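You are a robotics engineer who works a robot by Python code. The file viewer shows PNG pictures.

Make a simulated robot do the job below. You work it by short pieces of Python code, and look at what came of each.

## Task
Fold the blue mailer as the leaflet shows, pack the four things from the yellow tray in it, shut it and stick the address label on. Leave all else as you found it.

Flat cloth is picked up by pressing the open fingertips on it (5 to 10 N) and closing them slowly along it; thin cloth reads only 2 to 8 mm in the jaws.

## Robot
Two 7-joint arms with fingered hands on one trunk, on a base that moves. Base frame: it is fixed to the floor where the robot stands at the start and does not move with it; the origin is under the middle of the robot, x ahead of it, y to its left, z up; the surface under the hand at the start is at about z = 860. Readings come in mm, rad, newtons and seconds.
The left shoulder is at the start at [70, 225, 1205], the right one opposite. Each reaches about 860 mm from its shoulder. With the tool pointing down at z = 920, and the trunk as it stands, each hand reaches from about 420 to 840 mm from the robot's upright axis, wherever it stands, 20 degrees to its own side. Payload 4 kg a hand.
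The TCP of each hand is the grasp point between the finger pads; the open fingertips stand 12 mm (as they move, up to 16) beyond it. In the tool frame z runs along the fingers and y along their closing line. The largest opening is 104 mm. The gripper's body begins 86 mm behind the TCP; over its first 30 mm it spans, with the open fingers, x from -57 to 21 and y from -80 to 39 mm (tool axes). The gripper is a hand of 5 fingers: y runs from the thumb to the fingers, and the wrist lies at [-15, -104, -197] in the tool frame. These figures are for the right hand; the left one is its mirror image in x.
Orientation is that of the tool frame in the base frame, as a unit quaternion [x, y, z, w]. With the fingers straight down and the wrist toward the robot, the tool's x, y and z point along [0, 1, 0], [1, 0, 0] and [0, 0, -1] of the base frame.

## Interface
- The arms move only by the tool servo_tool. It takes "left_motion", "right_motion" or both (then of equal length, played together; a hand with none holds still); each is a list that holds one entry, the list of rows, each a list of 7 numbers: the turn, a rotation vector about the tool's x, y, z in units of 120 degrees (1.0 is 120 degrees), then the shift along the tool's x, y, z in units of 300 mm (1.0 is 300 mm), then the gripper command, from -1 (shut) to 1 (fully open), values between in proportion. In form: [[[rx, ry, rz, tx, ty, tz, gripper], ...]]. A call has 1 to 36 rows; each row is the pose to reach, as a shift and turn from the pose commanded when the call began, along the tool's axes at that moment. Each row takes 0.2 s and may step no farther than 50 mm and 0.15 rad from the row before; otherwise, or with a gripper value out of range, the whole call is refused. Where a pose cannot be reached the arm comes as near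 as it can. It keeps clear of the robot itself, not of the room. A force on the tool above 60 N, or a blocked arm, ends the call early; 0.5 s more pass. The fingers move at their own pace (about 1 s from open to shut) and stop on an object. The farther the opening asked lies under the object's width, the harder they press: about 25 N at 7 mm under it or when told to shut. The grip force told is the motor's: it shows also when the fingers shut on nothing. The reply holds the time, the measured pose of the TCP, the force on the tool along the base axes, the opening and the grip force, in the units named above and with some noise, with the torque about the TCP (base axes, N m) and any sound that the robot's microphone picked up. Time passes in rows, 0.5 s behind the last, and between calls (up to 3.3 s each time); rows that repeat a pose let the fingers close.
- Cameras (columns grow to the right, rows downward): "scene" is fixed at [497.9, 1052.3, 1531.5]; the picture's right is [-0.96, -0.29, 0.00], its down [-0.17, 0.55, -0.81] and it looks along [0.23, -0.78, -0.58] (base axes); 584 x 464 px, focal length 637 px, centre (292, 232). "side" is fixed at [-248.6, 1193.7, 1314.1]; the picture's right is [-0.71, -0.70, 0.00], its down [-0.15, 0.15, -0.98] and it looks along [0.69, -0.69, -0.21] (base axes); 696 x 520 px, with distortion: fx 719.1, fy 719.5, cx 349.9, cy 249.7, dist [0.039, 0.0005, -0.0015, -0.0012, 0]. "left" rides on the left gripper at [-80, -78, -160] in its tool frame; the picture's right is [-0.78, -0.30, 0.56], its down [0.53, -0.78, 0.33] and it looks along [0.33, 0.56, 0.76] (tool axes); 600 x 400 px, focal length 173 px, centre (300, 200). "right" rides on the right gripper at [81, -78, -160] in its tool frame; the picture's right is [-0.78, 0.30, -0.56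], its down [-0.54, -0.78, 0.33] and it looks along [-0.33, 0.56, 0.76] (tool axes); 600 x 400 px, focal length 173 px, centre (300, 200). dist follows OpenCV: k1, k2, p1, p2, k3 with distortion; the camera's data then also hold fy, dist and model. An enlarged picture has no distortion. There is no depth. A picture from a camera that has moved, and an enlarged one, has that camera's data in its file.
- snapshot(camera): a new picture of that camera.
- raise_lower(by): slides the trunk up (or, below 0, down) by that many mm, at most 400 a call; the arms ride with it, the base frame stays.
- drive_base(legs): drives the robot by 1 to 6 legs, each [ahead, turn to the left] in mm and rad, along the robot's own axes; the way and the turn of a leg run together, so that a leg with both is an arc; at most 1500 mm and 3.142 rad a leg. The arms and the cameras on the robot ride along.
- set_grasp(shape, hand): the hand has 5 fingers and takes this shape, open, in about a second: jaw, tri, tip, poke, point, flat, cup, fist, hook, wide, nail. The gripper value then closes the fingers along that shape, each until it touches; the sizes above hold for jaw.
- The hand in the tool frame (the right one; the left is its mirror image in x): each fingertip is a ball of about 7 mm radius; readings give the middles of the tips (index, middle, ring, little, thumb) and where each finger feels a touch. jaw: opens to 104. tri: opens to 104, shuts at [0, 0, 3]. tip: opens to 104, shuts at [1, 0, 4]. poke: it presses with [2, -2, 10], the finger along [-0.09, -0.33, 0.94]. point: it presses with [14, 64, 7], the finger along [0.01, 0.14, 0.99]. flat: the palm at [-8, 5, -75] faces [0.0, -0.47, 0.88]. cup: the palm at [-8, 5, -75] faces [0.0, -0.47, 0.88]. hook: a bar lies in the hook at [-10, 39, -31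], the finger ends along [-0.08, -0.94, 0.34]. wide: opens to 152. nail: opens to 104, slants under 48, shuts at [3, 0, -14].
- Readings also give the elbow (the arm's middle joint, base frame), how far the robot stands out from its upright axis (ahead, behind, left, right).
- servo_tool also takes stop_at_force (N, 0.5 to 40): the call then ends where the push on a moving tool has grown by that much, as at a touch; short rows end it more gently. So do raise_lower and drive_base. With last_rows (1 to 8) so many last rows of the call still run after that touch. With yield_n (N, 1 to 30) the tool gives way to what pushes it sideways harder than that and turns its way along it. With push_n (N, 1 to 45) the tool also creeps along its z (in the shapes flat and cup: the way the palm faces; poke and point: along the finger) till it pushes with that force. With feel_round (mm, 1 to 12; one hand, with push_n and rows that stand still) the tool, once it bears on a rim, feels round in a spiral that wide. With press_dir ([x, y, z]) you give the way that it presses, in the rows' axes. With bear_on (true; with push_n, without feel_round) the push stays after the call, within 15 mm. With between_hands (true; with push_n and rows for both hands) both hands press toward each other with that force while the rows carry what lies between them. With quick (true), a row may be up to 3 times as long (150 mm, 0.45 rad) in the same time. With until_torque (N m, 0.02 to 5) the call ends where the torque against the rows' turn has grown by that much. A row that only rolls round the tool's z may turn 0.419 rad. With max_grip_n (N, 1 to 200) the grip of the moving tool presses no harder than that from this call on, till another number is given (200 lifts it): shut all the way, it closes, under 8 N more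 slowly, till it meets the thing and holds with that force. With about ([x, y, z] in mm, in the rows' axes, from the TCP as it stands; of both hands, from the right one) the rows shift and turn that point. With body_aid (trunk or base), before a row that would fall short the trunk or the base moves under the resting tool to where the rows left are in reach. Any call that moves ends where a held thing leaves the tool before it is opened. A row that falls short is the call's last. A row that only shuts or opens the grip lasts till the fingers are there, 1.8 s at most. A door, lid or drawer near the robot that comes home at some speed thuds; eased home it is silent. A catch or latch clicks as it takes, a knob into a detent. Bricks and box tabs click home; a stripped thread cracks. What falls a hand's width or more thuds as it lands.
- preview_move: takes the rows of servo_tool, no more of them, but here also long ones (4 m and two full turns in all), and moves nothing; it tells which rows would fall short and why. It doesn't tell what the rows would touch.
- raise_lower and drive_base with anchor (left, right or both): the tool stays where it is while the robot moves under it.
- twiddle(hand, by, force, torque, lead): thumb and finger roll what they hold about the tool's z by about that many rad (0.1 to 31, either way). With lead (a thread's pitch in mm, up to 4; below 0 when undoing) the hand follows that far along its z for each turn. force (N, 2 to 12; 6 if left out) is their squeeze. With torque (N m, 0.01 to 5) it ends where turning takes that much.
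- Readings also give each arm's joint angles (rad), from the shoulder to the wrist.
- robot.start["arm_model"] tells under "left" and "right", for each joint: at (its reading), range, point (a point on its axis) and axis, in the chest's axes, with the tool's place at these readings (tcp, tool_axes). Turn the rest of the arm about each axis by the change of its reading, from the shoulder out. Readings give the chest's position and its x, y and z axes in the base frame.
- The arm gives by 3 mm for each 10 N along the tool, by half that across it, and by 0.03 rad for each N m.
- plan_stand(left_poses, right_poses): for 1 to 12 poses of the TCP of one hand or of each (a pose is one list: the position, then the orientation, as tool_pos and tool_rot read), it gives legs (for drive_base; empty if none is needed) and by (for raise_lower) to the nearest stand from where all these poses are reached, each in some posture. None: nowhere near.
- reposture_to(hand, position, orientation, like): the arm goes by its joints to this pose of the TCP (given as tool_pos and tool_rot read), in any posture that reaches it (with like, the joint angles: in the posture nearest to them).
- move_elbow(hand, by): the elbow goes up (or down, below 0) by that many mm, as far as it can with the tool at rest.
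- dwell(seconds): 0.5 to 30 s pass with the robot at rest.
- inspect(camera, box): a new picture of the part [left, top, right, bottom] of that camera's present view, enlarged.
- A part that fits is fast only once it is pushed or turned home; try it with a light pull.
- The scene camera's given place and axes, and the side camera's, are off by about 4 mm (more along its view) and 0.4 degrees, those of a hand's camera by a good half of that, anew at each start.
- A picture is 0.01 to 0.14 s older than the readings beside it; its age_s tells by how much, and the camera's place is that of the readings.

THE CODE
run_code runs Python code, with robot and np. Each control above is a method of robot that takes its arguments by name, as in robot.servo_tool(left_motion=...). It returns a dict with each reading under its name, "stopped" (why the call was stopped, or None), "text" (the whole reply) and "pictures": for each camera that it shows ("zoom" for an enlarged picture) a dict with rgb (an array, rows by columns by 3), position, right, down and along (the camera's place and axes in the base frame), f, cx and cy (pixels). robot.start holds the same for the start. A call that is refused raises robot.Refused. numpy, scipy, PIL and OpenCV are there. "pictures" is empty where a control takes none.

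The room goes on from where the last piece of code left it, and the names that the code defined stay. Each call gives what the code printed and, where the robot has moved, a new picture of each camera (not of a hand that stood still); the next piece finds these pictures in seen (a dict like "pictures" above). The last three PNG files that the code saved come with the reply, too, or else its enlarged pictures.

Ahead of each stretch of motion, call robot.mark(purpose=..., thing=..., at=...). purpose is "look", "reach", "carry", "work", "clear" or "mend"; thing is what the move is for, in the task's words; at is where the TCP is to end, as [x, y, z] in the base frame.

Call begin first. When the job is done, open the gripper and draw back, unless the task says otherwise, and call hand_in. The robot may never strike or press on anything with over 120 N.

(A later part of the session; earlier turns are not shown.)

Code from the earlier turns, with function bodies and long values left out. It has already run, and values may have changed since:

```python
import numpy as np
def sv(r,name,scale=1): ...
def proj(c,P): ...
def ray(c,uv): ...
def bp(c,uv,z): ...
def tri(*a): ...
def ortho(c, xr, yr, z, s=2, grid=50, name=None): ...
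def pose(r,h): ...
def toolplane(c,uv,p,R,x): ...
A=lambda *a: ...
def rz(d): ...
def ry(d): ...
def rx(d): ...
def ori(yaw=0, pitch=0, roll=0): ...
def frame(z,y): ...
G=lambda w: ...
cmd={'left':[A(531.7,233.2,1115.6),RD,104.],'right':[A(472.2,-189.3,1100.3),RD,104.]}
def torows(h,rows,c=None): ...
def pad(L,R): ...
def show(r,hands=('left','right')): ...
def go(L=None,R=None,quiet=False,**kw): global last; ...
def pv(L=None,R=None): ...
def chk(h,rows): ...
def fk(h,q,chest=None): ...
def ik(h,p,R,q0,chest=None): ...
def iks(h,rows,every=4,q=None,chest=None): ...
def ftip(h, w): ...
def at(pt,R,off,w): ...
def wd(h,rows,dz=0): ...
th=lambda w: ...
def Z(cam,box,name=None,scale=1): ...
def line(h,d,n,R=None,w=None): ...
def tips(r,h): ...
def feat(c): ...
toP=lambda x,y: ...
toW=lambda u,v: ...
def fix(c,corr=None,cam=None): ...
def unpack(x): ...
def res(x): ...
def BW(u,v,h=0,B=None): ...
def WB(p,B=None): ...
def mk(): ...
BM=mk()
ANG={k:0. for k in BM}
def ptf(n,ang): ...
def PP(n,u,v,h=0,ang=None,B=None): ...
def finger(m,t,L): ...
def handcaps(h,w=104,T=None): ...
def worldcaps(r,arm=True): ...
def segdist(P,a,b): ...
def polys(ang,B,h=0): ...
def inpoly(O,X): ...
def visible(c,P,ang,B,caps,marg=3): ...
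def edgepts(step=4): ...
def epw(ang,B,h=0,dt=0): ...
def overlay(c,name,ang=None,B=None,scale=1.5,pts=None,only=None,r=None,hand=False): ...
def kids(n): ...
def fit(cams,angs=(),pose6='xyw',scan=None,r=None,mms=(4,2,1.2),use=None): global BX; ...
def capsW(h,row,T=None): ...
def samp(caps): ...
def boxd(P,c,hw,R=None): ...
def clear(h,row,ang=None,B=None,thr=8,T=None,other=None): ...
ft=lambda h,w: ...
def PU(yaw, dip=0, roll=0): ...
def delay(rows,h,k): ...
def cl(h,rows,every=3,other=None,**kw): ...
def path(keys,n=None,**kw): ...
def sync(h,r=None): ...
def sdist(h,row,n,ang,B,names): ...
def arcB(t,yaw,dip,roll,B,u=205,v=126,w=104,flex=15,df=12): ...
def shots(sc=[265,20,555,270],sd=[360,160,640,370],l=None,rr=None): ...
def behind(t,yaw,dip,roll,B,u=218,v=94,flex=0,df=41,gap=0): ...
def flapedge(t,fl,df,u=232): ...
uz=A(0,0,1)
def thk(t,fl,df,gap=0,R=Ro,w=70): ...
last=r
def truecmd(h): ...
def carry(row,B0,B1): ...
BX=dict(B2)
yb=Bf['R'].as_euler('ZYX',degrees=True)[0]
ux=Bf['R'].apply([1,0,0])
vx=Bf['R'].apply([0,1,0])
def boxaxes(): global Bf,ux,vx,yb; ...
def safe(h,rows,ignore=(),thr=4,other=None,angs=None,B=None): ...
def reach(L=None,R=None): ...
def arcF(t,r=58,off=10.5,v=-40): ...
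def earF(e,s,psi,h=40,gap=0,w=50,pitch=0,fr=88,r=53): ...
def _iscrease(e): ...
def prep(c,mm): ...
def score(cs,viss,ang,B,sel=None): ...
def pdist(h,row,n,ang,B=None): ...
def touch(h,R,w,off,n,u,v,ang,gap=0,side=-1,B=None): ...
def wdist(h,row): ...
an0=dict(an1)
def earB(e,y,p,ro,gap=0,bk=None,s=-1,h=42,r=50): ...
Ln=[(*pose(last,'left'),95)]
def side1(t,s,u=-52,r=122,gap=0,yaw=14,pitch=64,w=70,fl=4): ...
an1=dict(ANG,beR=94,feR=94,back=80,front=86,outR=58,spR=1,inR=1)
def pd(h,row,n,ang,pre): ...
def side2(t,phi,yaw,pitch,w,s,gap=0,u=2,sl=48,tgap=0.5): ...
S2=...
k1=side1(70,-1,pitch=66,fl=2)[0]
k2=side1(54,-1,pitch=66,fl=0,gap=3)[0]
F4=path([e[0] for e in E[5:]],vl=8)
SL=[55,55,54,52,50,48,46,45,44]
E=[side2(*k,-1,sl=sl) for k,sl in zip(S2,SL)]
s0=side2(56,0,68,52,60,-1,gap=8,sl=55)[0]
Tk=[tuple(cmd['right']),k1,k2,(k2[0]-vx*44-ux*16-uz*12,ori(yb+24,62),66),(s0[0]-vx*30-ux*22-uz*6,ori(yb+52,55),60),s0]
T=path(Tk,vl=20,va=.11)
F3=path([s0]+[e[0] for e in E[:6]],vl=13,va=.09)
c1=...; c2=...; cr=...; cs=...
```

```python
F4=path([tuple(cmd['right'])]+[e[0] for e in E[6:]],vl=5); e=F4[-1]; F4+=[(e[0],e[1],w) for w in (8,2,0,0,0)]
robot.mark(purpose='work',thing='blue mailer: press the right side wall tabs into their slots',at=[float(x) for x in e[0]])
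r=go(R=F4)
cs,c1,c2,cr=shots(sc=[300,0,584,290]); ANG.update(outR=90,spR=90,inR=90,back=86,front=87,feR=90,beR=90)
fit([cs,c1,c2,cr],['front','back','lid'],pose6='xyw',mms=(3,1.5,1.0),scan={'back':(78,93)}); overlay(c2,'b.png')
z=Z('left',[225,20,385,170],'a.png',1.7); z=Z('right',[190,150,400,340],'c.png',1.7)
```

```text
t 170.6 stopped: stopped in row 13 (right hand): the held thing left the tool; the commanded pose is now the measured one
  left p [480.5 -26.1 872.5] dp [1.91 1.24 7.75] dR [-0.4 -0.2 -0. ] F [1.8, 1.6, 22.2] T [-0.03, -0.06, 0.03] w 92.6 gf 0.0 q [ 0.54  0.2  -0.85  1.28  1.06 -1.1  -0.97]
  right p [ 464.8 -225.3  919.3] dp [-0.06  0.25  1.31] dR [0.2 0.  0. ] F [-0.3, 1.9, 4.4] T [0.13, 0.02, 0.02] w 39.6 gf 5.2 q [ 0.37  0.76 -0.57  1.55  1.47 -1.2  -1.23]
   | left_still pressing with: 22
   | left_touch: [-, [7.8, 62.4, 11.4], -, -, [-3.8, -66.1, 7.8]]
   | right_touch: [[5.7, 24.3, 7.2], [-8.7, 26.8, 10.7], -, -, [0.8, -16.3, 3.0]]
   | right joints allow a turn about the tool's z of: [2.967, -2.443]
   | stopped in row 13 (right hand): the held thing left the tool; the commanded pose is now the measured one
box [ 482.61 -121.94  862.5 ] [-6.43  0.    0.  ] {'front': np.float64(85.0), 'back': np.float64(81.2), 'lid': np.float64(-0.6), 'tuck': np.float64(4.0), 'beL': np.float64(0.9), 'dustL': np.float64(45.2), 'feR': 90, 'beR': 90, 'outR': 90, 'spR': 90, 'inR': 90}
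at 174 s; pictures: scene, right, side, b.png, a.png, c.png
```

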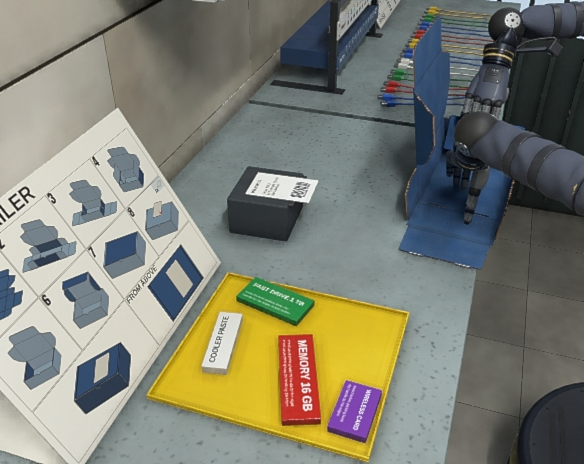

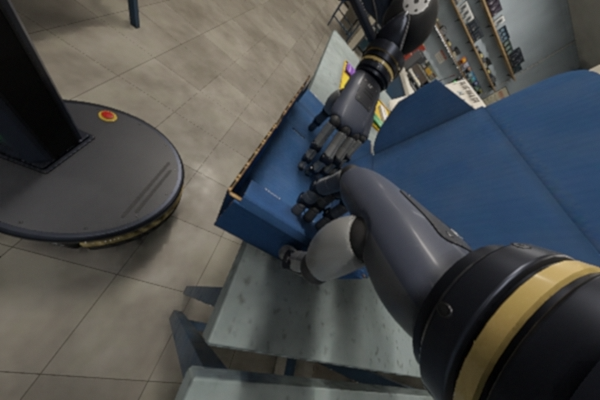

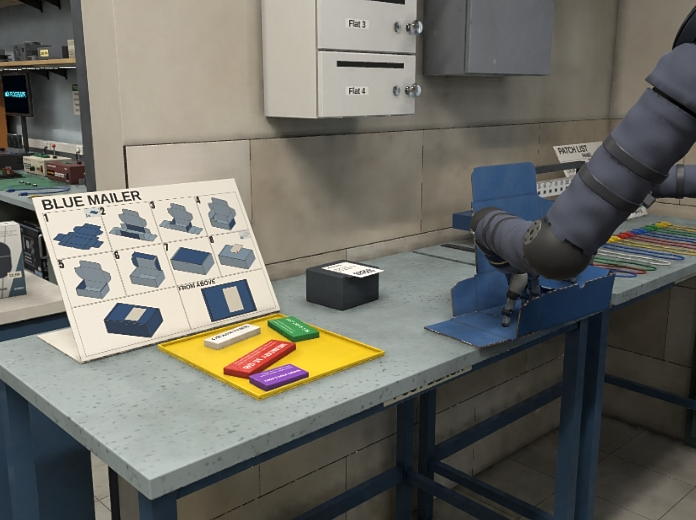

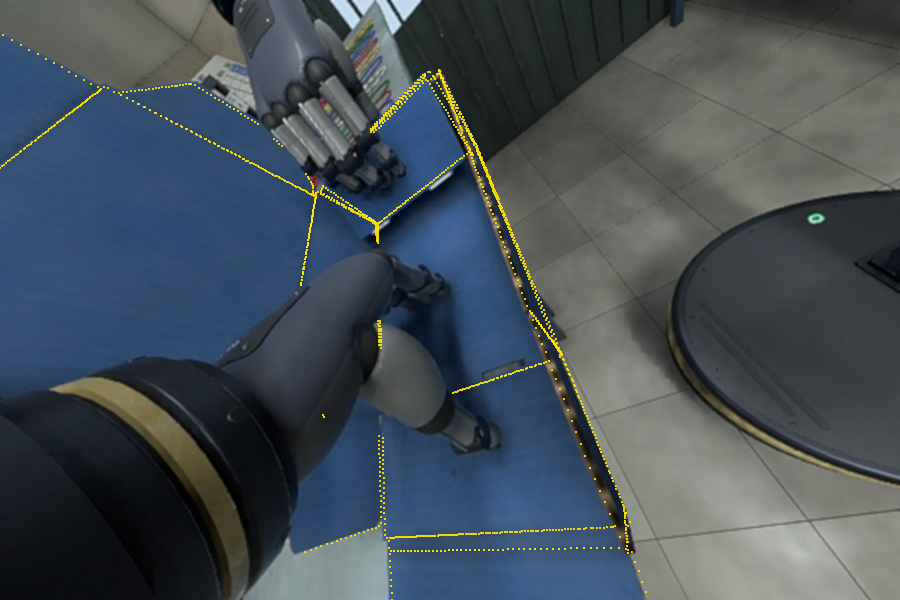

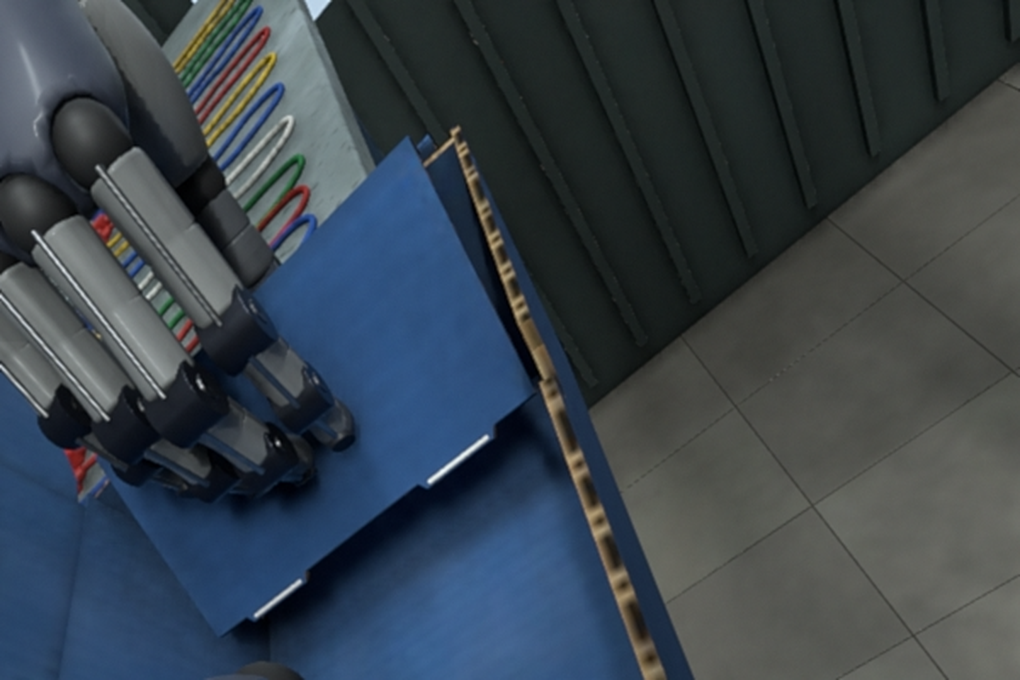

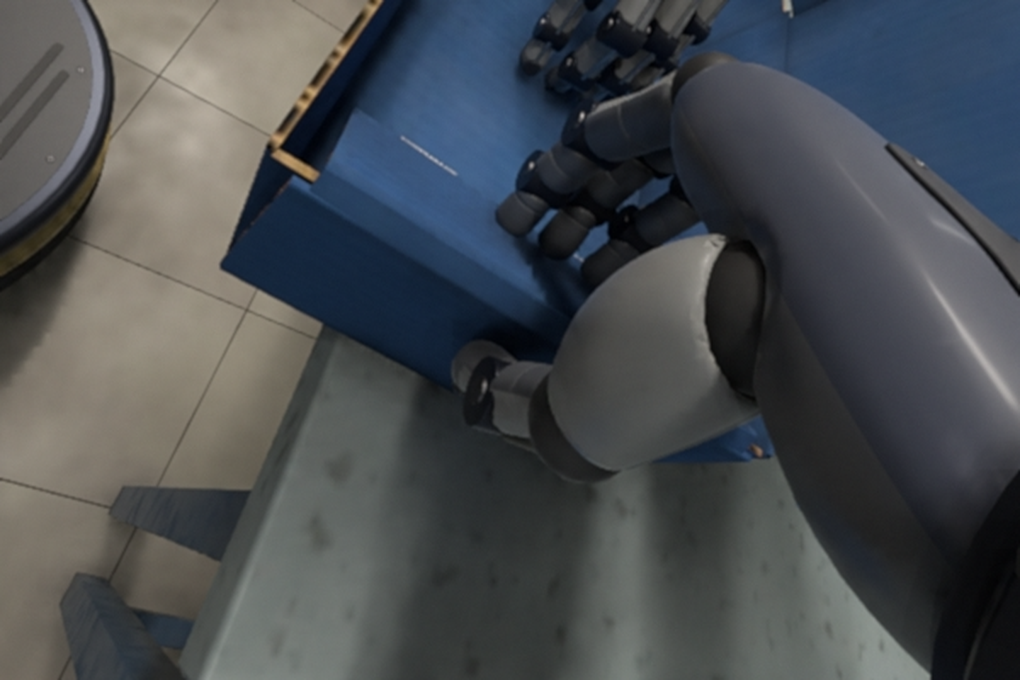

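```python
print([round(x[0][2]) for x in F4],[round(x[2]) for x in F4])
p,R=truecmd('right'); print(p,pose(last,'right')[0]); cmd['right']=[p,pose(last,'right')[1],float(last['right_gripper_width'])]
print([WB(x) for x in tips(last,'right')])
F4=path([tuple(cmd['right'])]+[e[0] for e in E[7:]],vl=6); e=F4[-1]; F4+=[(e[0],e[1],w) for w in (6,0,0,0)]
r=go(R=F4)
print([WB(x) for x in tips(last,'right')])
z=Z('left',[225,20,385,170],'a.png',1.7); z=Z('right',[190,150,400,340],'c.png',1.7)
```

```text
[938, 935, 931, 927, 923, 919, 915, 911, 908, 905, 903, 902, 902, 902, 902, 902, 902] [52, 50, 48, 46, 43, 40, 36, 32, 27, 21, 17, 15, 8, 2, 0, 0, 0]
[ 465.18 -228.37  915.9 ] [ 464.8 -225.3  919.3]
[array([-11.74, -76.42,  54.97]), array([  4.67, -75.09,  54.59]), array([ 21.2 , -78.29,  58.78]), array([ 37.26, -79.86,  70.36]), array([  -7.52, -127.68,   53.33])]
t 178.0 stopped: None
  left p [479.7 -25.8 873.2] dp [1.11 1.54 8.45] dR [-0.3 -0.2 -0. ] F [0.9, -1.8, 19.0] T [-0.12, -0.08, 0.03] w 93.3 gf 0.1 q [ 0.55  0.2  -0.85  1.28  1.06 -1.1  -0.96]
  right p [ 463.4 -226.9  915.3] dp [ 2.42  7.89 13.28] dR [ 1.1 -0.9  0.1] F [-0.1, 7.3, 22.5] T [0.54, -0.17, 0.09] w 37.5 gf 4.7 q [ 0.38  0.76 -0.59  1.54  1.44 -1.2  -1.21]
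   | left_mean force: [0.96, -0.52, 20.71]
   | left_still pressing with: 22
   | left_touch: [-, [8.1, 62.1, 10.8], -, -, [-3.7, -65.4, 7.0]]
   | right_mean force: [0.0, 6.84, 22.44]
   | right_touch: [[6.1, 23.9, 7.0], [-12.2, 27.2, 11.3], [-29.8, 23.2, 6.5], -, [-0.2, -14.3, 1.9]]
   | right joints allow a turn about the tool's z of: [2.967, -2.269]
[array([-13.29, -79.08,  49.39]), array([  3.  , -76.9 ,  50.35]), array([ 20.86, -82.26,  53.57]), array([ 35.2 , -83.81,  65.92]), array([  -7.71, -127.12,   51.07])]
at 179 s; pictures: scene, right, side, a.png, c.png
```

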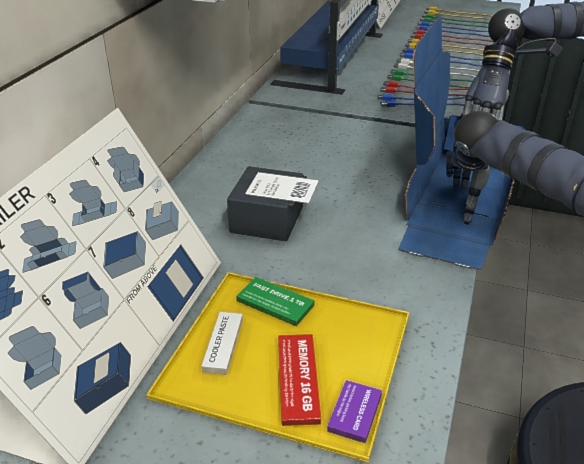

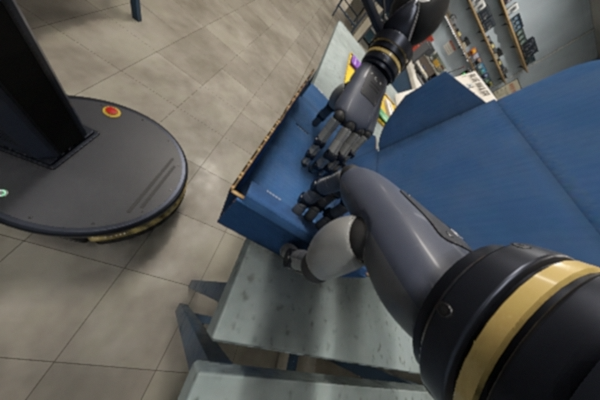

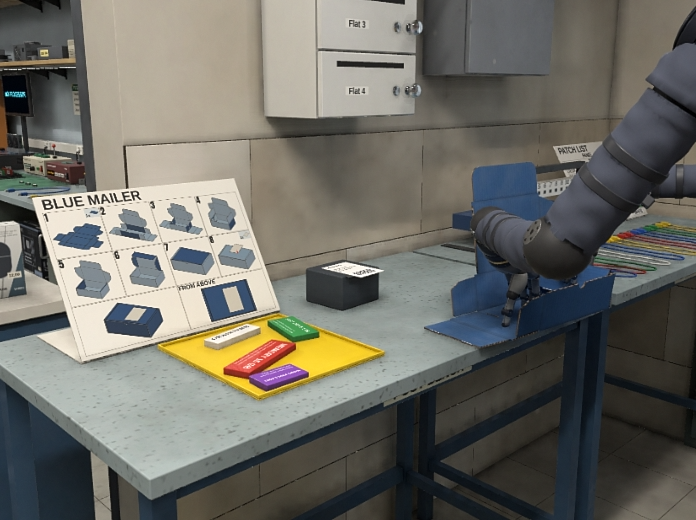

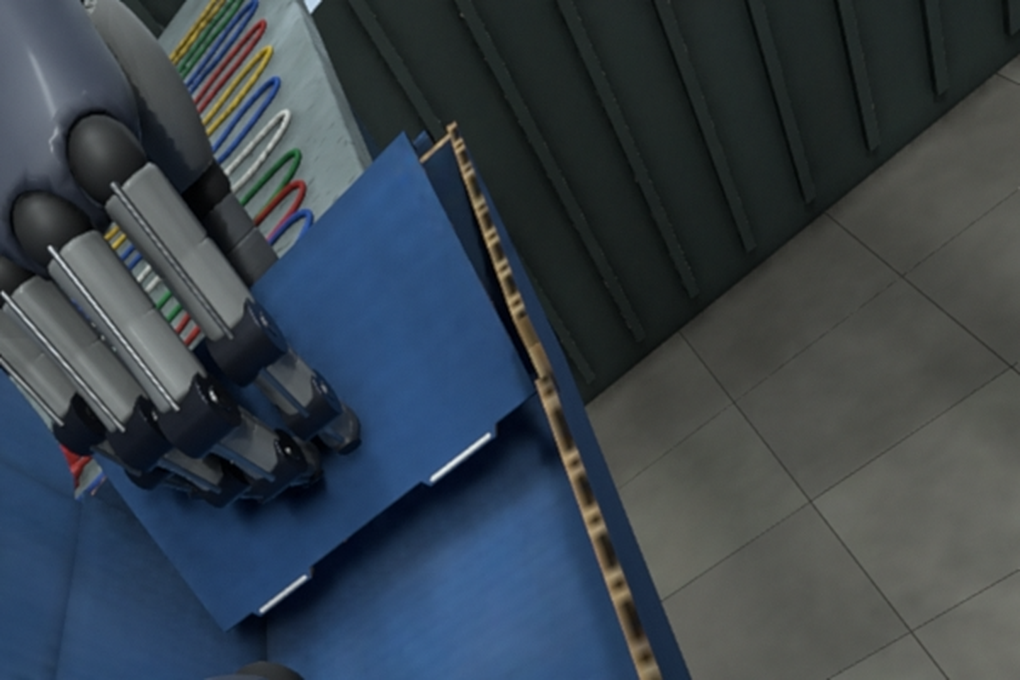

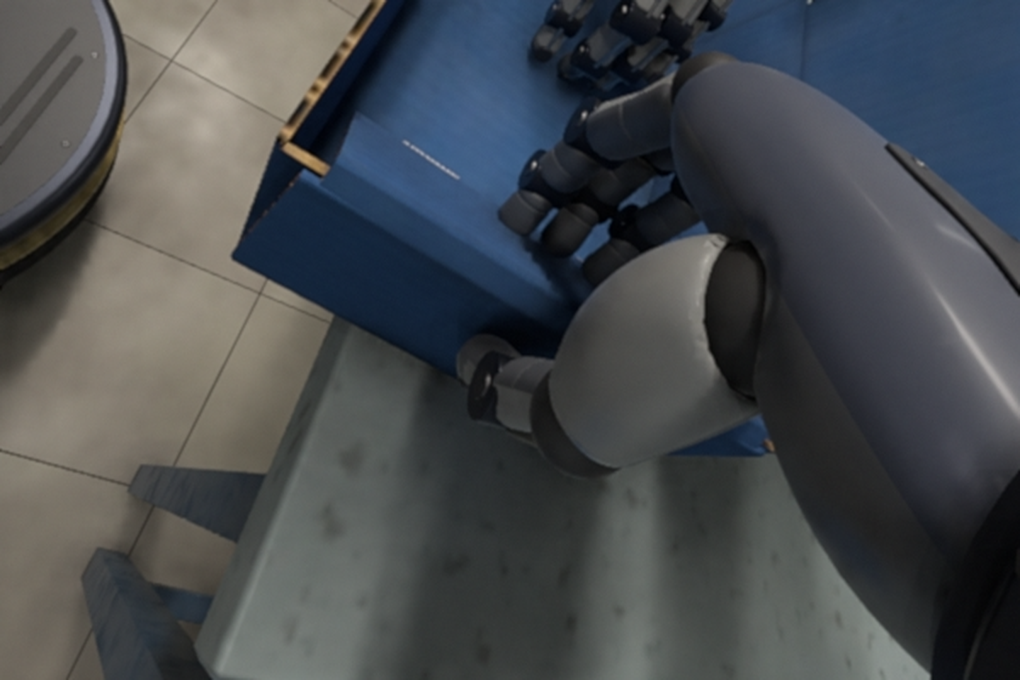

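```python
z=Z('left',[300,30,360,110],'a.png',1.7); z=Z('right',[215,155,305,225],'c.png',1.7); z=Z('left',[225,95,305,175],'b.png',1.7)
cs,c1,c2,cr=shots(sc=[380,60,560,230]); ANG.update(outR=88,spR=67,inR=67)
fit([cs,c1,c2,cr,z],['outR','spR','inR','back','front'],pose6='',mms=(2,1.0),scan={'inR':(50,90)})
```

```text
box [ 482.61 -121.94  862.5 ] [-6.43  0.    0.  ] {'front': np.float64(84.8), 'back': np.float64(81.4), 'lid': np.float64(-0.6), 'tuck': np.float64(4.0), 'beL': np.float64(0.9), 'dustL': np.float64(45.2), 'feR': 90, 'beR': 90, 'outR': np.float64(87.3), 'spR': np.float64(76.3), 'inR': np.float64(82.6)}
at 183 s; pictures: a.png, c.png, b.png
```

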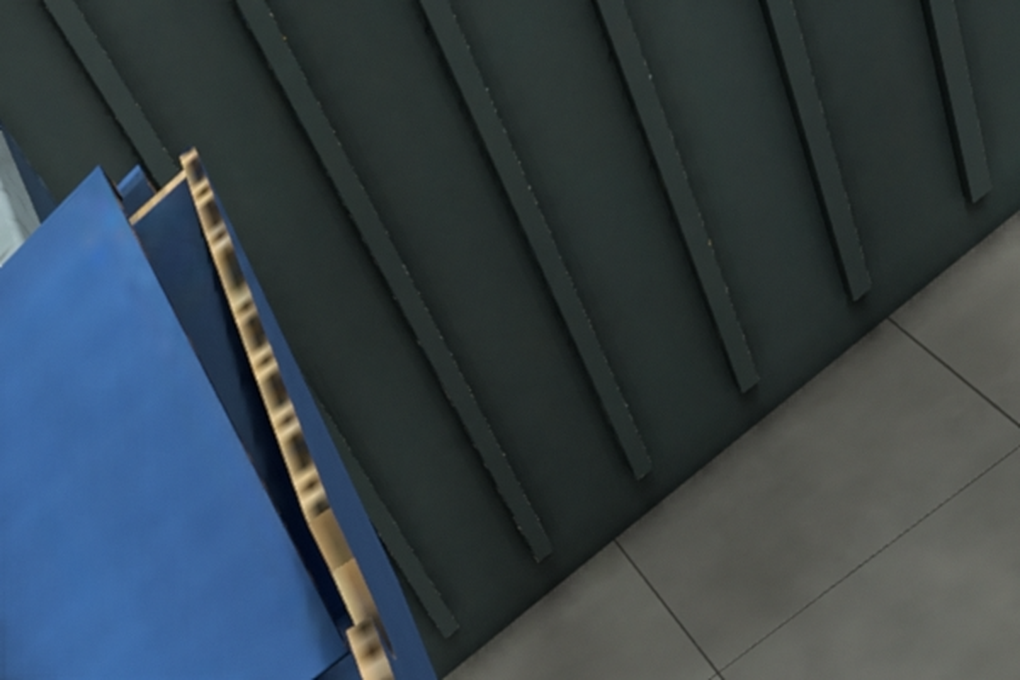

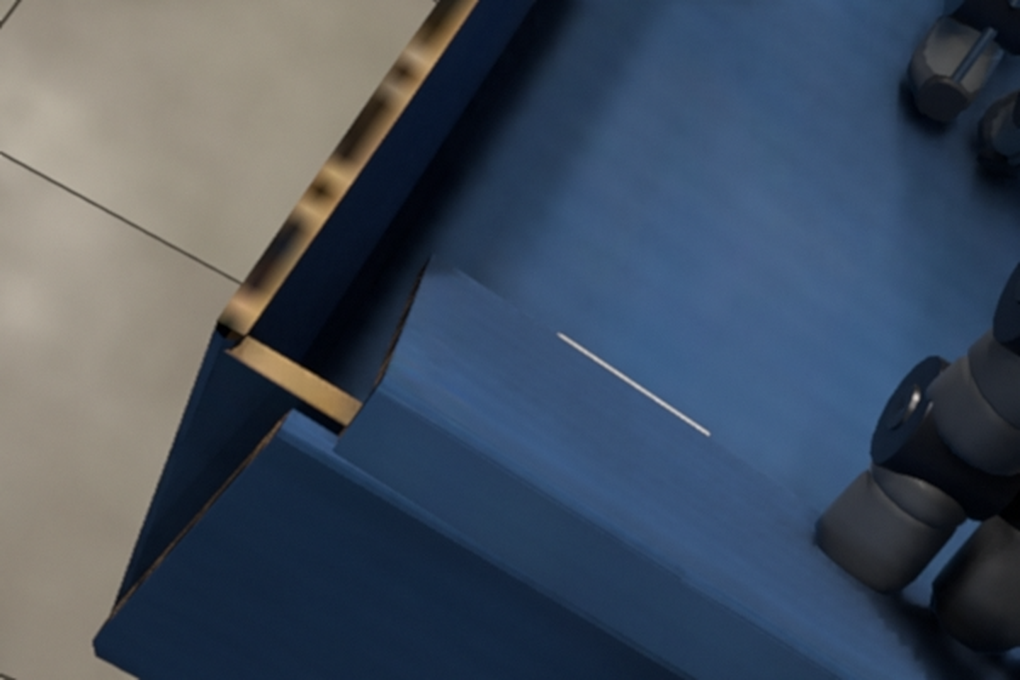

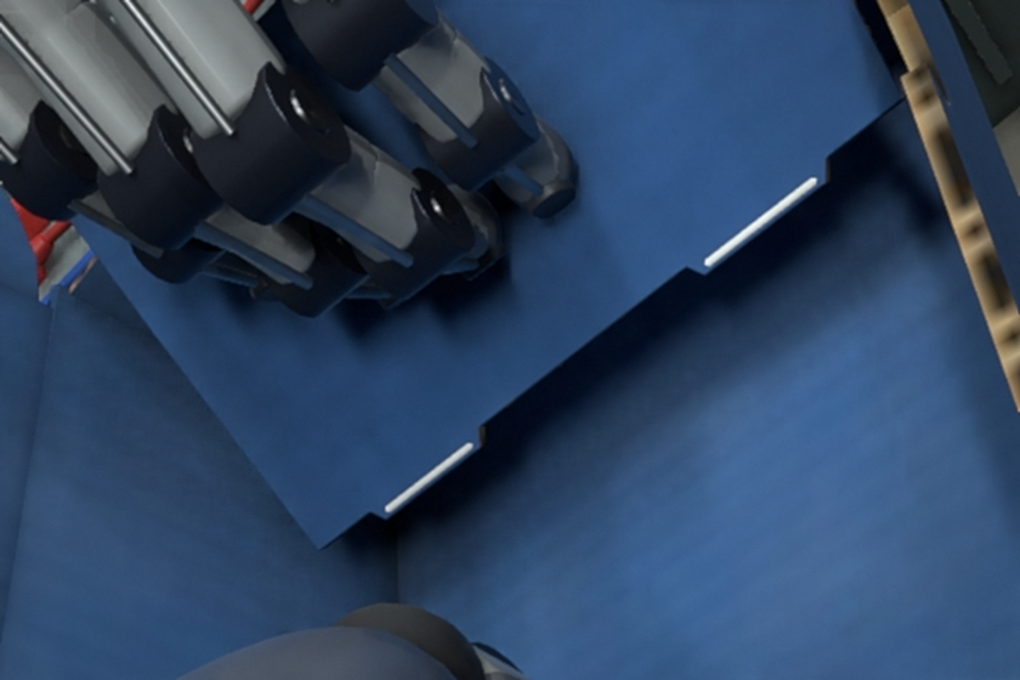

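```python
za=fix(Z('left',[300,30,360,110])); zc=fix(Z('right',[215,155,305,225])); zb=fix(Z('left',[225,95,305,175]))
k=1/1.7
for n,a,b in [('front wall top corner',(190,152),(228,325)),('outer top corner',(137,168),(290,411)),('inner crease end',(100,168),(381,385)),('ear under spine',(132,220),(356,410)),('ear root',(185,178),(238,346))]:
    p,e=tri((za,A(*a)*k),(zc,A(*b)*k)); print(n,WB(p),e)
for n,a,b in [('tab front end',(815,182),(558,334)),('tab back end',(707,263),(710,435))]:
    p,e=tri((zb,A(*a)*k),(zc,A(*b)*k)); print(n,WB(p),e)
print([WB(x) for x in tips(last,'right')])
z=Z('scene',[430,95,500,150],'a.png',1.7); z=Z('right',[330,235,380,280],'b.png',1.7)
```

```text
front wall top corner [ -85.06 -114.1    74.81] [0.5, 0.5]
outer top corner [ -77.29 -118.82   76.78] [0.4, 0.4]
inner crease end [ -73.01 -114.93   81.48] [0.7, 0.7]
ear under spine [ -72.89 -114.13   73.91] [0.7, 0.7]
ear root [ -83.02 -114.19   72.8 ] [0.1, 0.1]
tab front end [-51.63 -63.47  23.71] [0.9, 0.9]
tab back end [-28.07 -63.87  24.05] [1.5, 1.5]
[array([-13.29, -79.08,  49.39]), array([  3.  , -76.9 ,  50.35]), array([ 20.86, -82.26,  53.57]), array([ 35.2 , -83.81,  65.92]), array([  -7.71, -127.12,   51.07])]
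at 185 s; pictures: a.png, b.png
```

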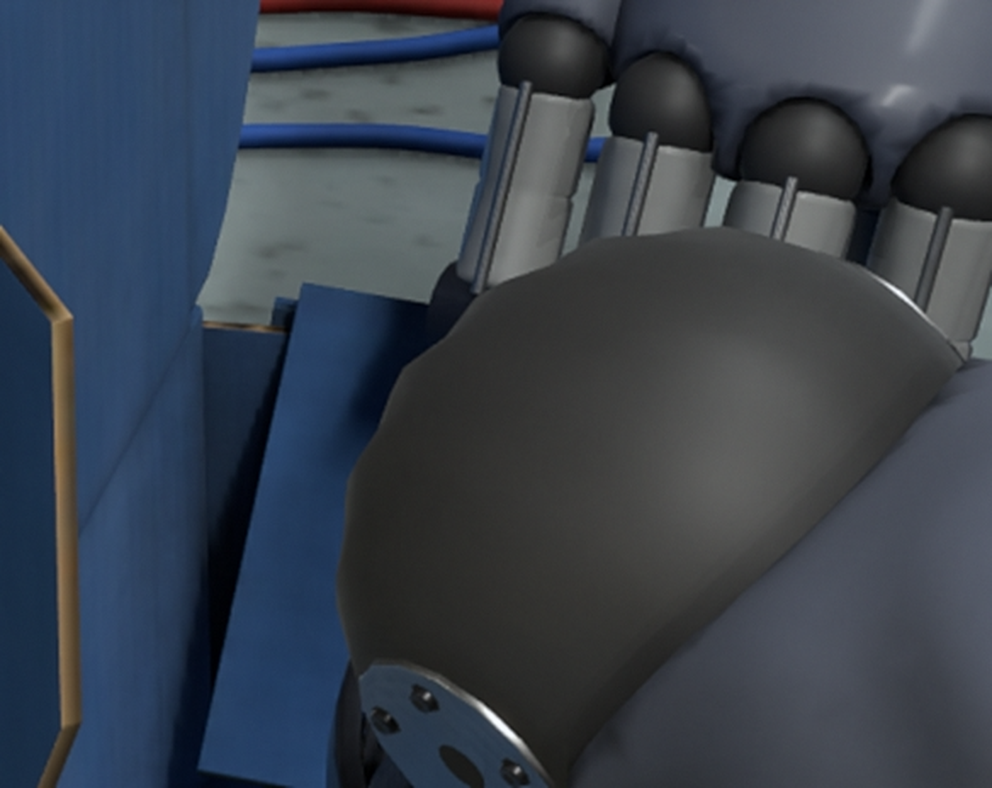

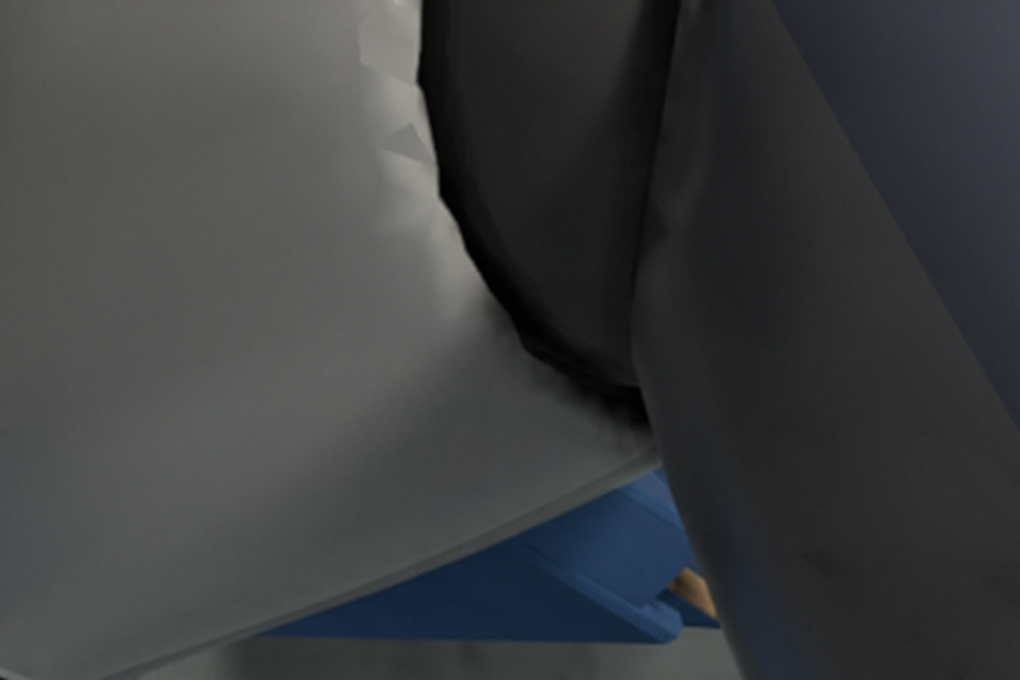

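```python
import inspect as _i
c1=Z('scene',[265,20,555,270],'s1.png',2)
c2=Z('side',[440,200,640,350],'s2.png',2)
cL=robot.snapshot(camera='left')['pictures']['left']
cR=robot.snapshot(camera='right')['pictures']['right']
from PIL import Image
im=np.vstack([cL['rgb'],cR['rgb']])
Image.fromarray(im).resize((1200,1600),Image.LANCZOS).save('s3.png')
print(S2,SL,E)
print(an0,an1)
```

```text
[(60, 3, 68, 52, 60), (76, 8, 72, 46, 60), (90, 14, 78, 40, 60), (90, 45, 84, 30, 62), (90, 78, 88, 22, 66), (90, 105, 90, 14, None), (90, 130, 90, 6, None), (90, 155, 90, 1, None), (90, 178, 90, 0, None)] [55, 55, 54, 52, 50, 48, 46, 45, 44] [((array([ 439.74, -342.71,  950.53]), Rotation.from_matrix(array([[-0.88,  0.29,  0.38],
                            [ 0.48,  0.54,  0.69],
                            [-0.  ,  0.79, -0.62]])), 60), {'base': 0.0, 'front': 86, 'back': 80, 'lid': np.float64(-2.766397019724921), 'tuck': np.float64(3.9557779978896215), 'feL': 0, 'beL': np.float64(0.8825784437952571), 'dustL': np.float64(45.188363006516255), 'outL': 0, 'spL': 0.0, 'inL': 0.0, 'feR': 94, 'beR': 94, 'dustR': 0.0, 'outR': 60, 'spR': 1.5, 'inR': 1.5}, 'idx2', array([ -16.73, -274.46,  -11.82])), ((array([ 444.91, -302.71,  975.34]), Rotation.from_matrix(array([[-0.91,  0.29,  0.3 ],
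                            [ 0.41,  0.63,  0.65],
                            [ 0.  ,  0.72, -0.69]])), 60), {'base': 0.0, 'front': 86, 'back': 80, 'lid': np.float64(-2.766397019724921), 'tuck': np.float64(3.9557779978896215), 'feL': 0, 'beL': np.float64(0.8825784437952571), 'dustL': np.float64(45.188363006516255), 'outL': 0, 'spL': 0.0, 'inL': 0.0, 'feR': 94, 'beR': 94, 'dustR': 0.0, 'outR': 76, 'spR': 4.0, 'inR': 4.0}, 'idx3', array([ -14.42, -260.02,  -10.55])), ((array([ 451.31, -265.06,  983.27]), Rotation.from_matrix(array([[-0.95,  0.24,  0.2 ],
                            [ 0.32,  0.73,  0.61],
                            [ 0.  ,  0.64, -0.77]])), 60), {'base': 0.0, 'front': 86, 'back': 80, 'lid': np.float64(-2.766397019724921), 'tuck': np.float64(3.9557779978896215), 'feL': 0, 'beL': np.float64(0.8825784437952571), 'dustL': np.float64(45.188363006516255), 'outL': 0, 'spL': 0.0, 'inL': 0.0, 'feR': 94, 'beR': 94, 'dustR': 0.0, 'outR': 90, 'spR': 7.0, 'inR': 7.0}, 'idx3', array([ -14.8 , -260.23,  -10.36])), ((array([ 456.69, -240.76,  976.98]), Rotation.from_matrix(array([[-0.98,  0.19,  0.11],
                            [ 0.22,  0.85,  0.49],
                            [-0.  ,  0.5 , -0.87]])), 62), {'base': 0.0, 'front': 86, 'back': 80, 'lid': np.float64(-2.766397019724921), 'tuck': np.float64(3.9557779978896215), 'feL': 0, 'beL': np.float64(0.8825784437952571), 'dustL': np.float64(45.188363006516255), 'outL': 0, 'spL': 0.0, 'inL': 0.0, 'feR': 94, 'beR': 94, 'dustR': 0.0, 'outR': 90, 'spR': 22.5, 'inR': 22.5}, 'idx3', array([ -14.99, -258.33,  -10.47])), ((array([ 460.6 , -226.26,  956.33]), Rotation.from_matrix(array([[-0.99,  0.14,  0.06],
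                            [ 0.15,  0.92,  0.37],
                            [ 0.  ,  0.37, -0.93]])), 66), {'base': 0.0, 'front': 86, 'back': 80, 'lid': np.float64(-2.766397019724921), 'tuck': np.float64(3.9557779978896215), 'feL': 0, 'beL': np.float64(0.8825784437952571), 'dustL': np.float64(45.188363006516255), 'outL': 0, 'spL': 0.0, 'inL': 0.0, 'feR': 94, 'beR': 94, 'dustR': 0.0, 'outR': 90, 'spR': 39.0, 'inR': 39.0}, 'mid3', array([   2.  , -255.43,  -10.49])), ((array([ 462.92, -217.77,  939.38]), Rotation.from_matrix(array([[-0.99,  0.11,  0.03],
                            [ 0.11,  0.96,  0.24],
                            [-0.  ,  0.24, -0.97]])), np.float64(52.0)), {'base': 0.0, 'front': 86, 'back': 80, 'lid': np.float64(-2.766397019724921), 'tuck': np.float64(3.9557779978896215), 'feL': 0, 'beL': np.float64(0.8825784437952571), 'dustL': np.float64(45.188363006516255), 'outL': 0, 'spL': 0.0, 'inL': 0.0, 'feR': 94, 'beR': 94, 'dustR': 0.0, 'outR': 90, 'spR': 52.5, 'inR': 52.5}, 'mid3', array([   2. , -253.5,  -10.5])), ((array([ 462.63, -220.33,  923.88]), Rotation.from_matrix(array([[-0.99,  0.11,  0.01],
                            [ 0.11,  0.99,  0.1 ],
                            [-0.  ,  0.1 , -0.99]])), np.float64(44.0)), {'base': 0.0, 'front': 86, 'back': 80, 'lid': np.float64(-2.766397019724921), 'tuck': np.float64(3.9557779978896215), 'feL': 0, 'beL': np.float64(0.8825784437952571), 'dustL': np.float64(45.188363006516255), 'outL': 0, 'spL': 0.0, 'inL': 0.0, 'feR': 94, 'beR': 94, 'dustR': 0.0, 'outR': 90, 'spR': 65.0, 'inR': 65.0}, 'idx3', array([ -15.  , -250.9 ,  -10.49])), ((array([ 461.92, -226.56,  910.28]), Rotation.from_matrix(array([[-0.99,  0.11,  0.  ],
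                            [ 0.11,  0.99,  0.02],
                            [-0.  ,  0.02, -1.  ]])), np.float64(31.0)), {'base': 0.0, 'front': 86, 'back': 80, 'lid': np.float64(-2.766397019724921), 'tuck': np.float64(3.9557779978896215), 'feL': 0, 'beL': np.float64(0.8825784437952571), 'dustL': np.float64(45.188363006516255), 'outL': 0, 'spL': 0.0, 'inL': 0.0, 'feR': 94, 'beR': 94, 'dustR': 0.0, 'outR': 90, 'spR': 77.5, 'inR': 77.5}, 'idx3', array([ -15.  , -250.11,  -10.35])), ((array([ 460.98, -234.79,  902.02]), Rotation.from_matrix(array([[-0.99,  0.11,  0.  ],
                            [ 0.11,  0.99,  0.  ],
                            [ 0.  ,  0.  , -1.  ]])), np.float64(15.0)), {'base': 0.0, 'front': 86, 'back': 80, 'lid': np.float64(-2.766397019724921), 'tuck': np.float64(3.9557779978896215), 'feL': 0, 'beL': np.float64(0.8825784437952571), 'dustL': np.float64(45.188363006516255), 'outL': 0, 'spL': 0.0, 'inL': 0.0, 'feR': 94, 'beR': 94, 'dustR': 0.0, 'outR': 90, 'spR': 89.0, 'inR': 89.0}, 'idx3', array([ -15.  , -249.35,  -10.36]))]
{'base': 0.0, 'front': np.float64(87.43244080337126), 'back': np.float64(79.40369539876369), 'lid': np.float64(-2.766397019724921), 'tuck': np.float64(3.9557779978896215), 'feL': 0, 'beL': np.float64(0.8825784437952571), 'dustL': np.float64(45.188363006516255), 'outL': 0, 'spL': 0.0, 'inL': 0.0, 'feR': 93, 'beR': 0.0, 'dustR': 0.0, 'outR': 0, 'spR': 0.0, 'inR': 0.0} {'base': 0.0, 'front': 86, 'back': 80, 'lid': np.float64(-2.766397019724921), 'tuck': np.float64(3.9557779978896215), 'feL': 0, 'beL': np.float64(0.8825784437952571), 'dustL': np.float64(45.188363006516255), 'outL': 0, 'spL': 0.0, 'inL': 0.0, 'feR': 94, 'beR': 94, 'dustR': 0.0, 'outR': 58, 'spR': 1, 'inR': 1}
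at 189 s; pictures: s1.png, s2.png, s3.png
```

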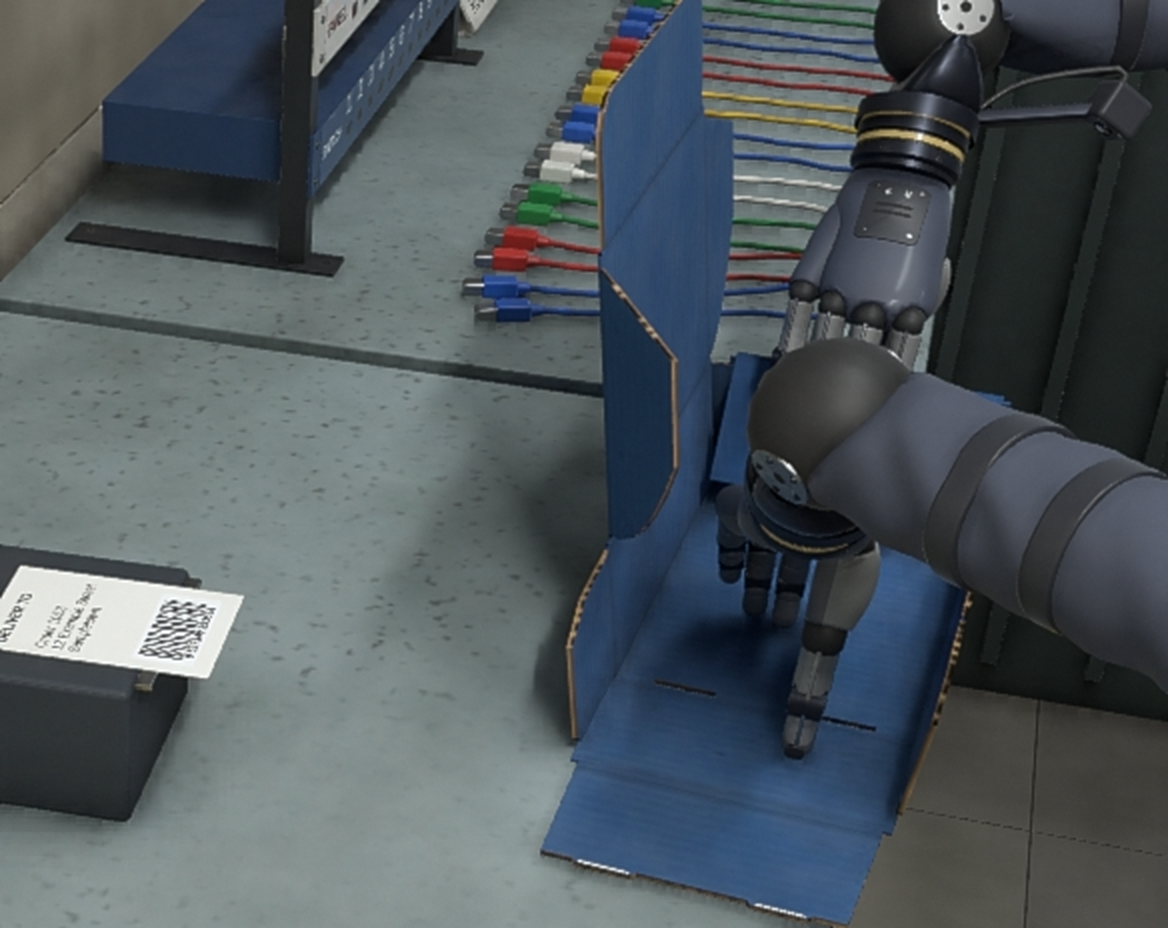

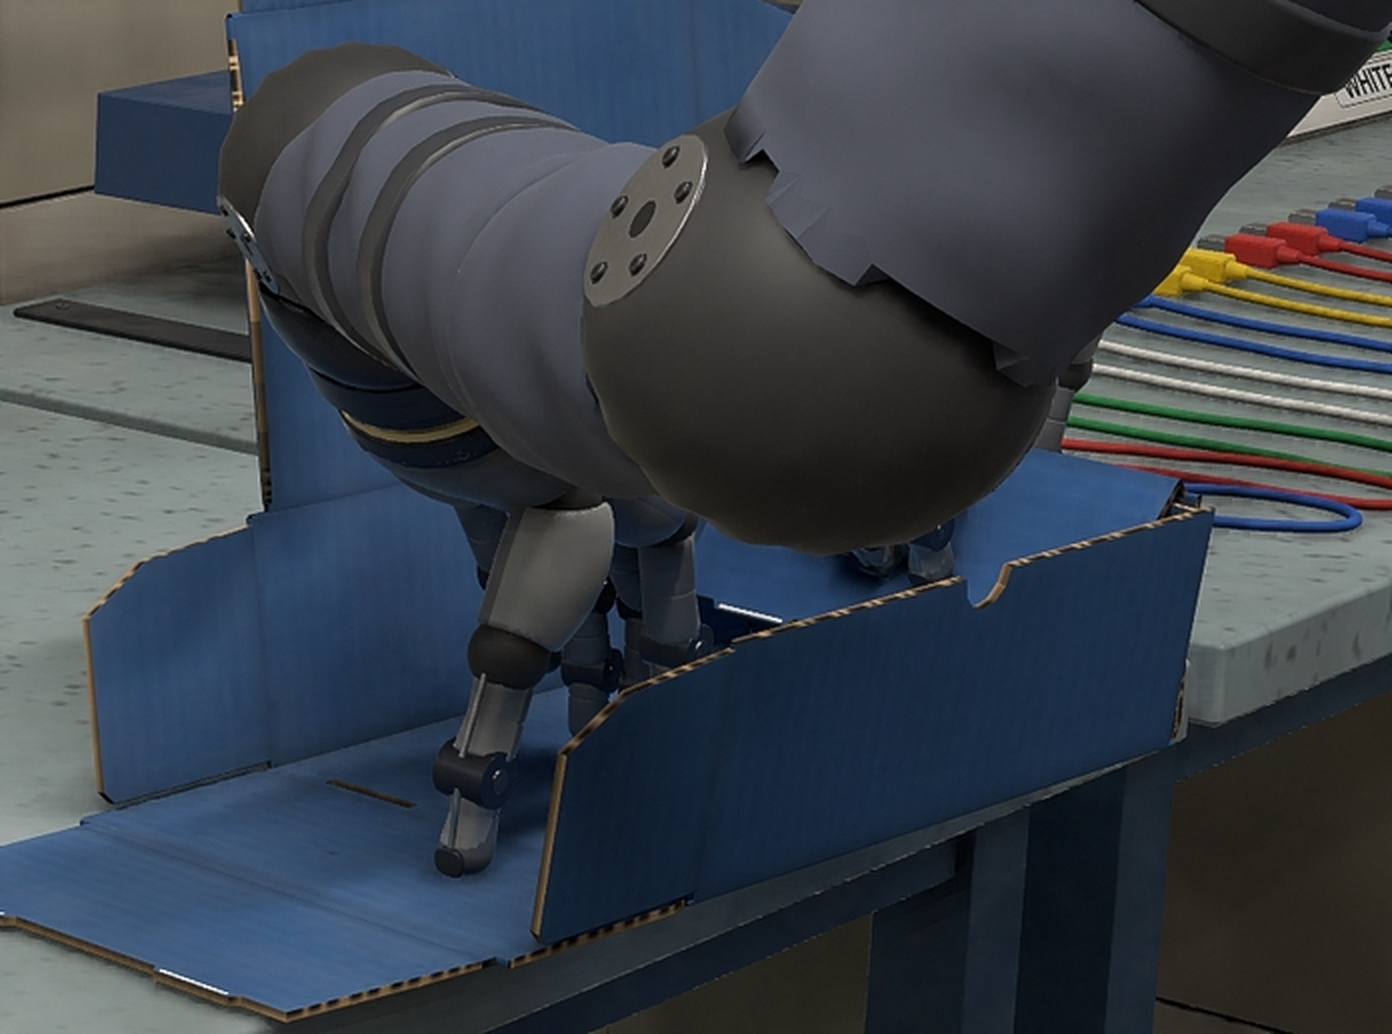

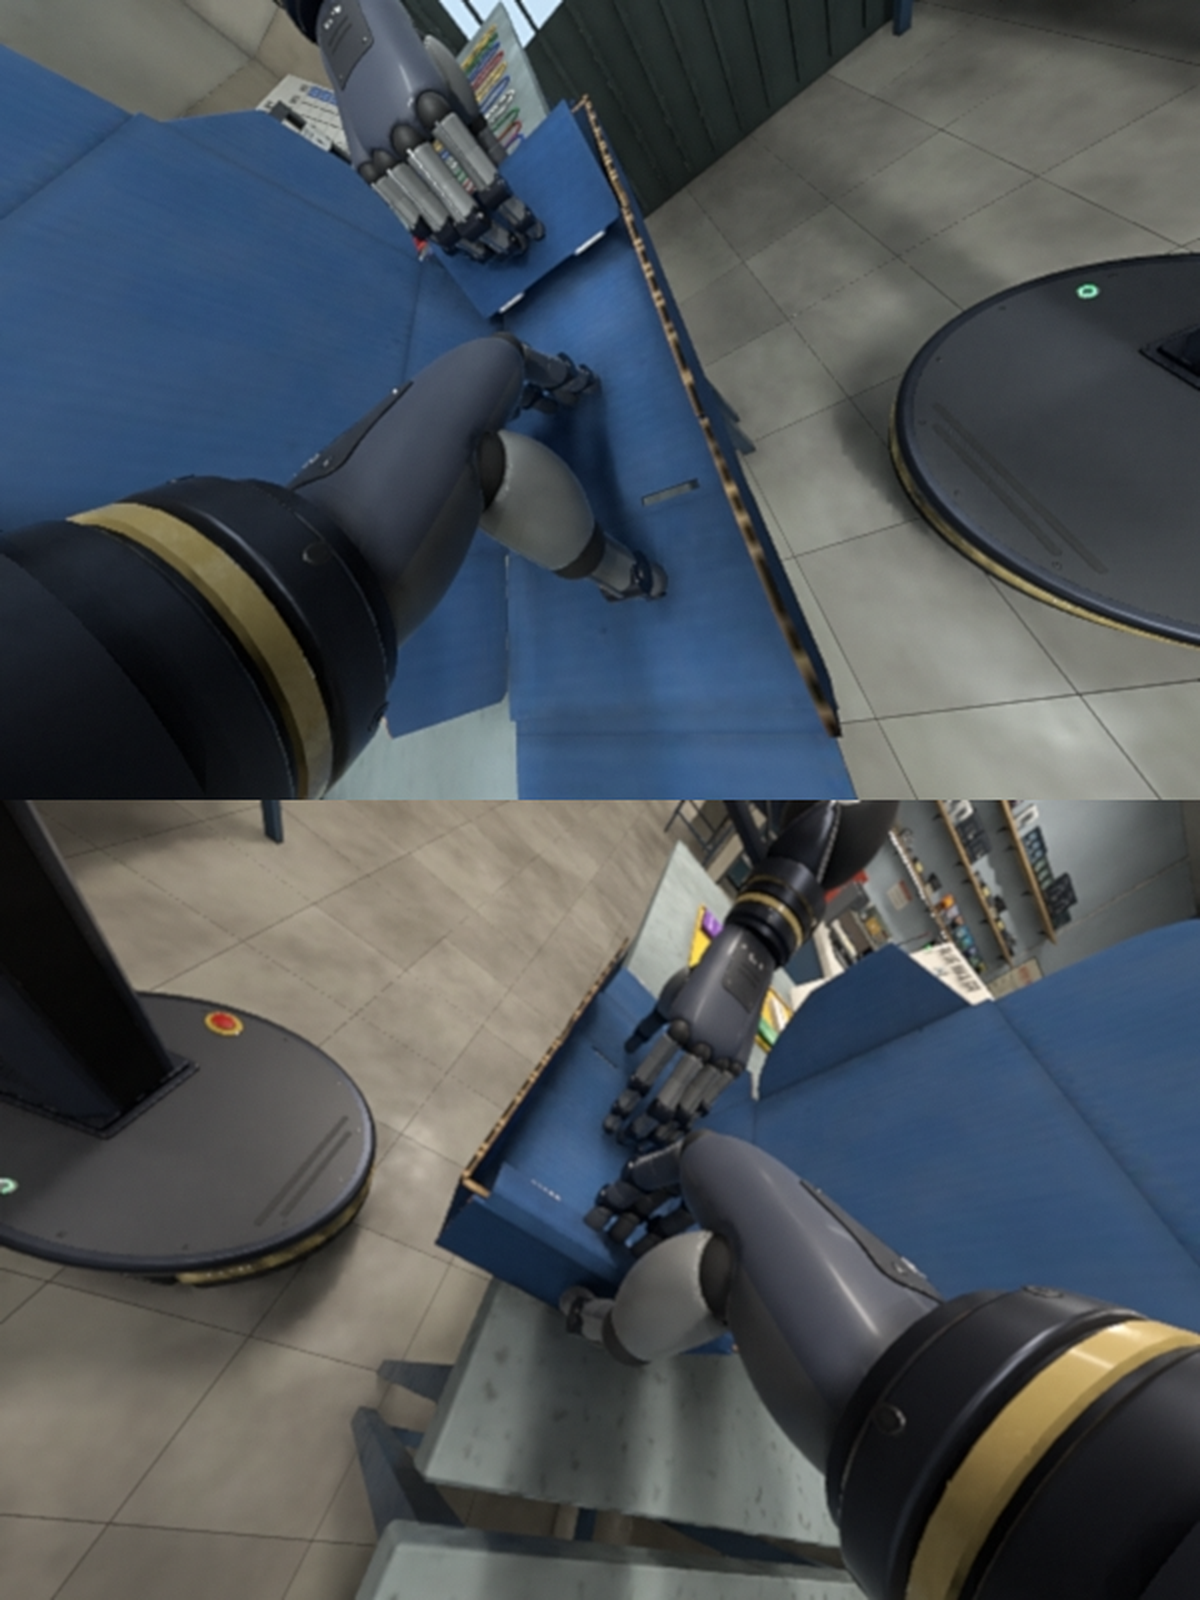

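```python
c1=Z('scene',[430,95,480,150],'s1.png',1.5)
c2=Z('left',[180,90,290,180],'s2.png',1.5)
c3=Z('right',[200,160,320,260],'s3.png',1.5)
print(c1['rgb'].shape,c2['rgb'].shape,c3['rgb'].shape)
```

```text
(464, 584, 3) (400, 600, 3) (400, 600, 3)
at 192 s; pictures: s1.png, s2.png, s3.png
```

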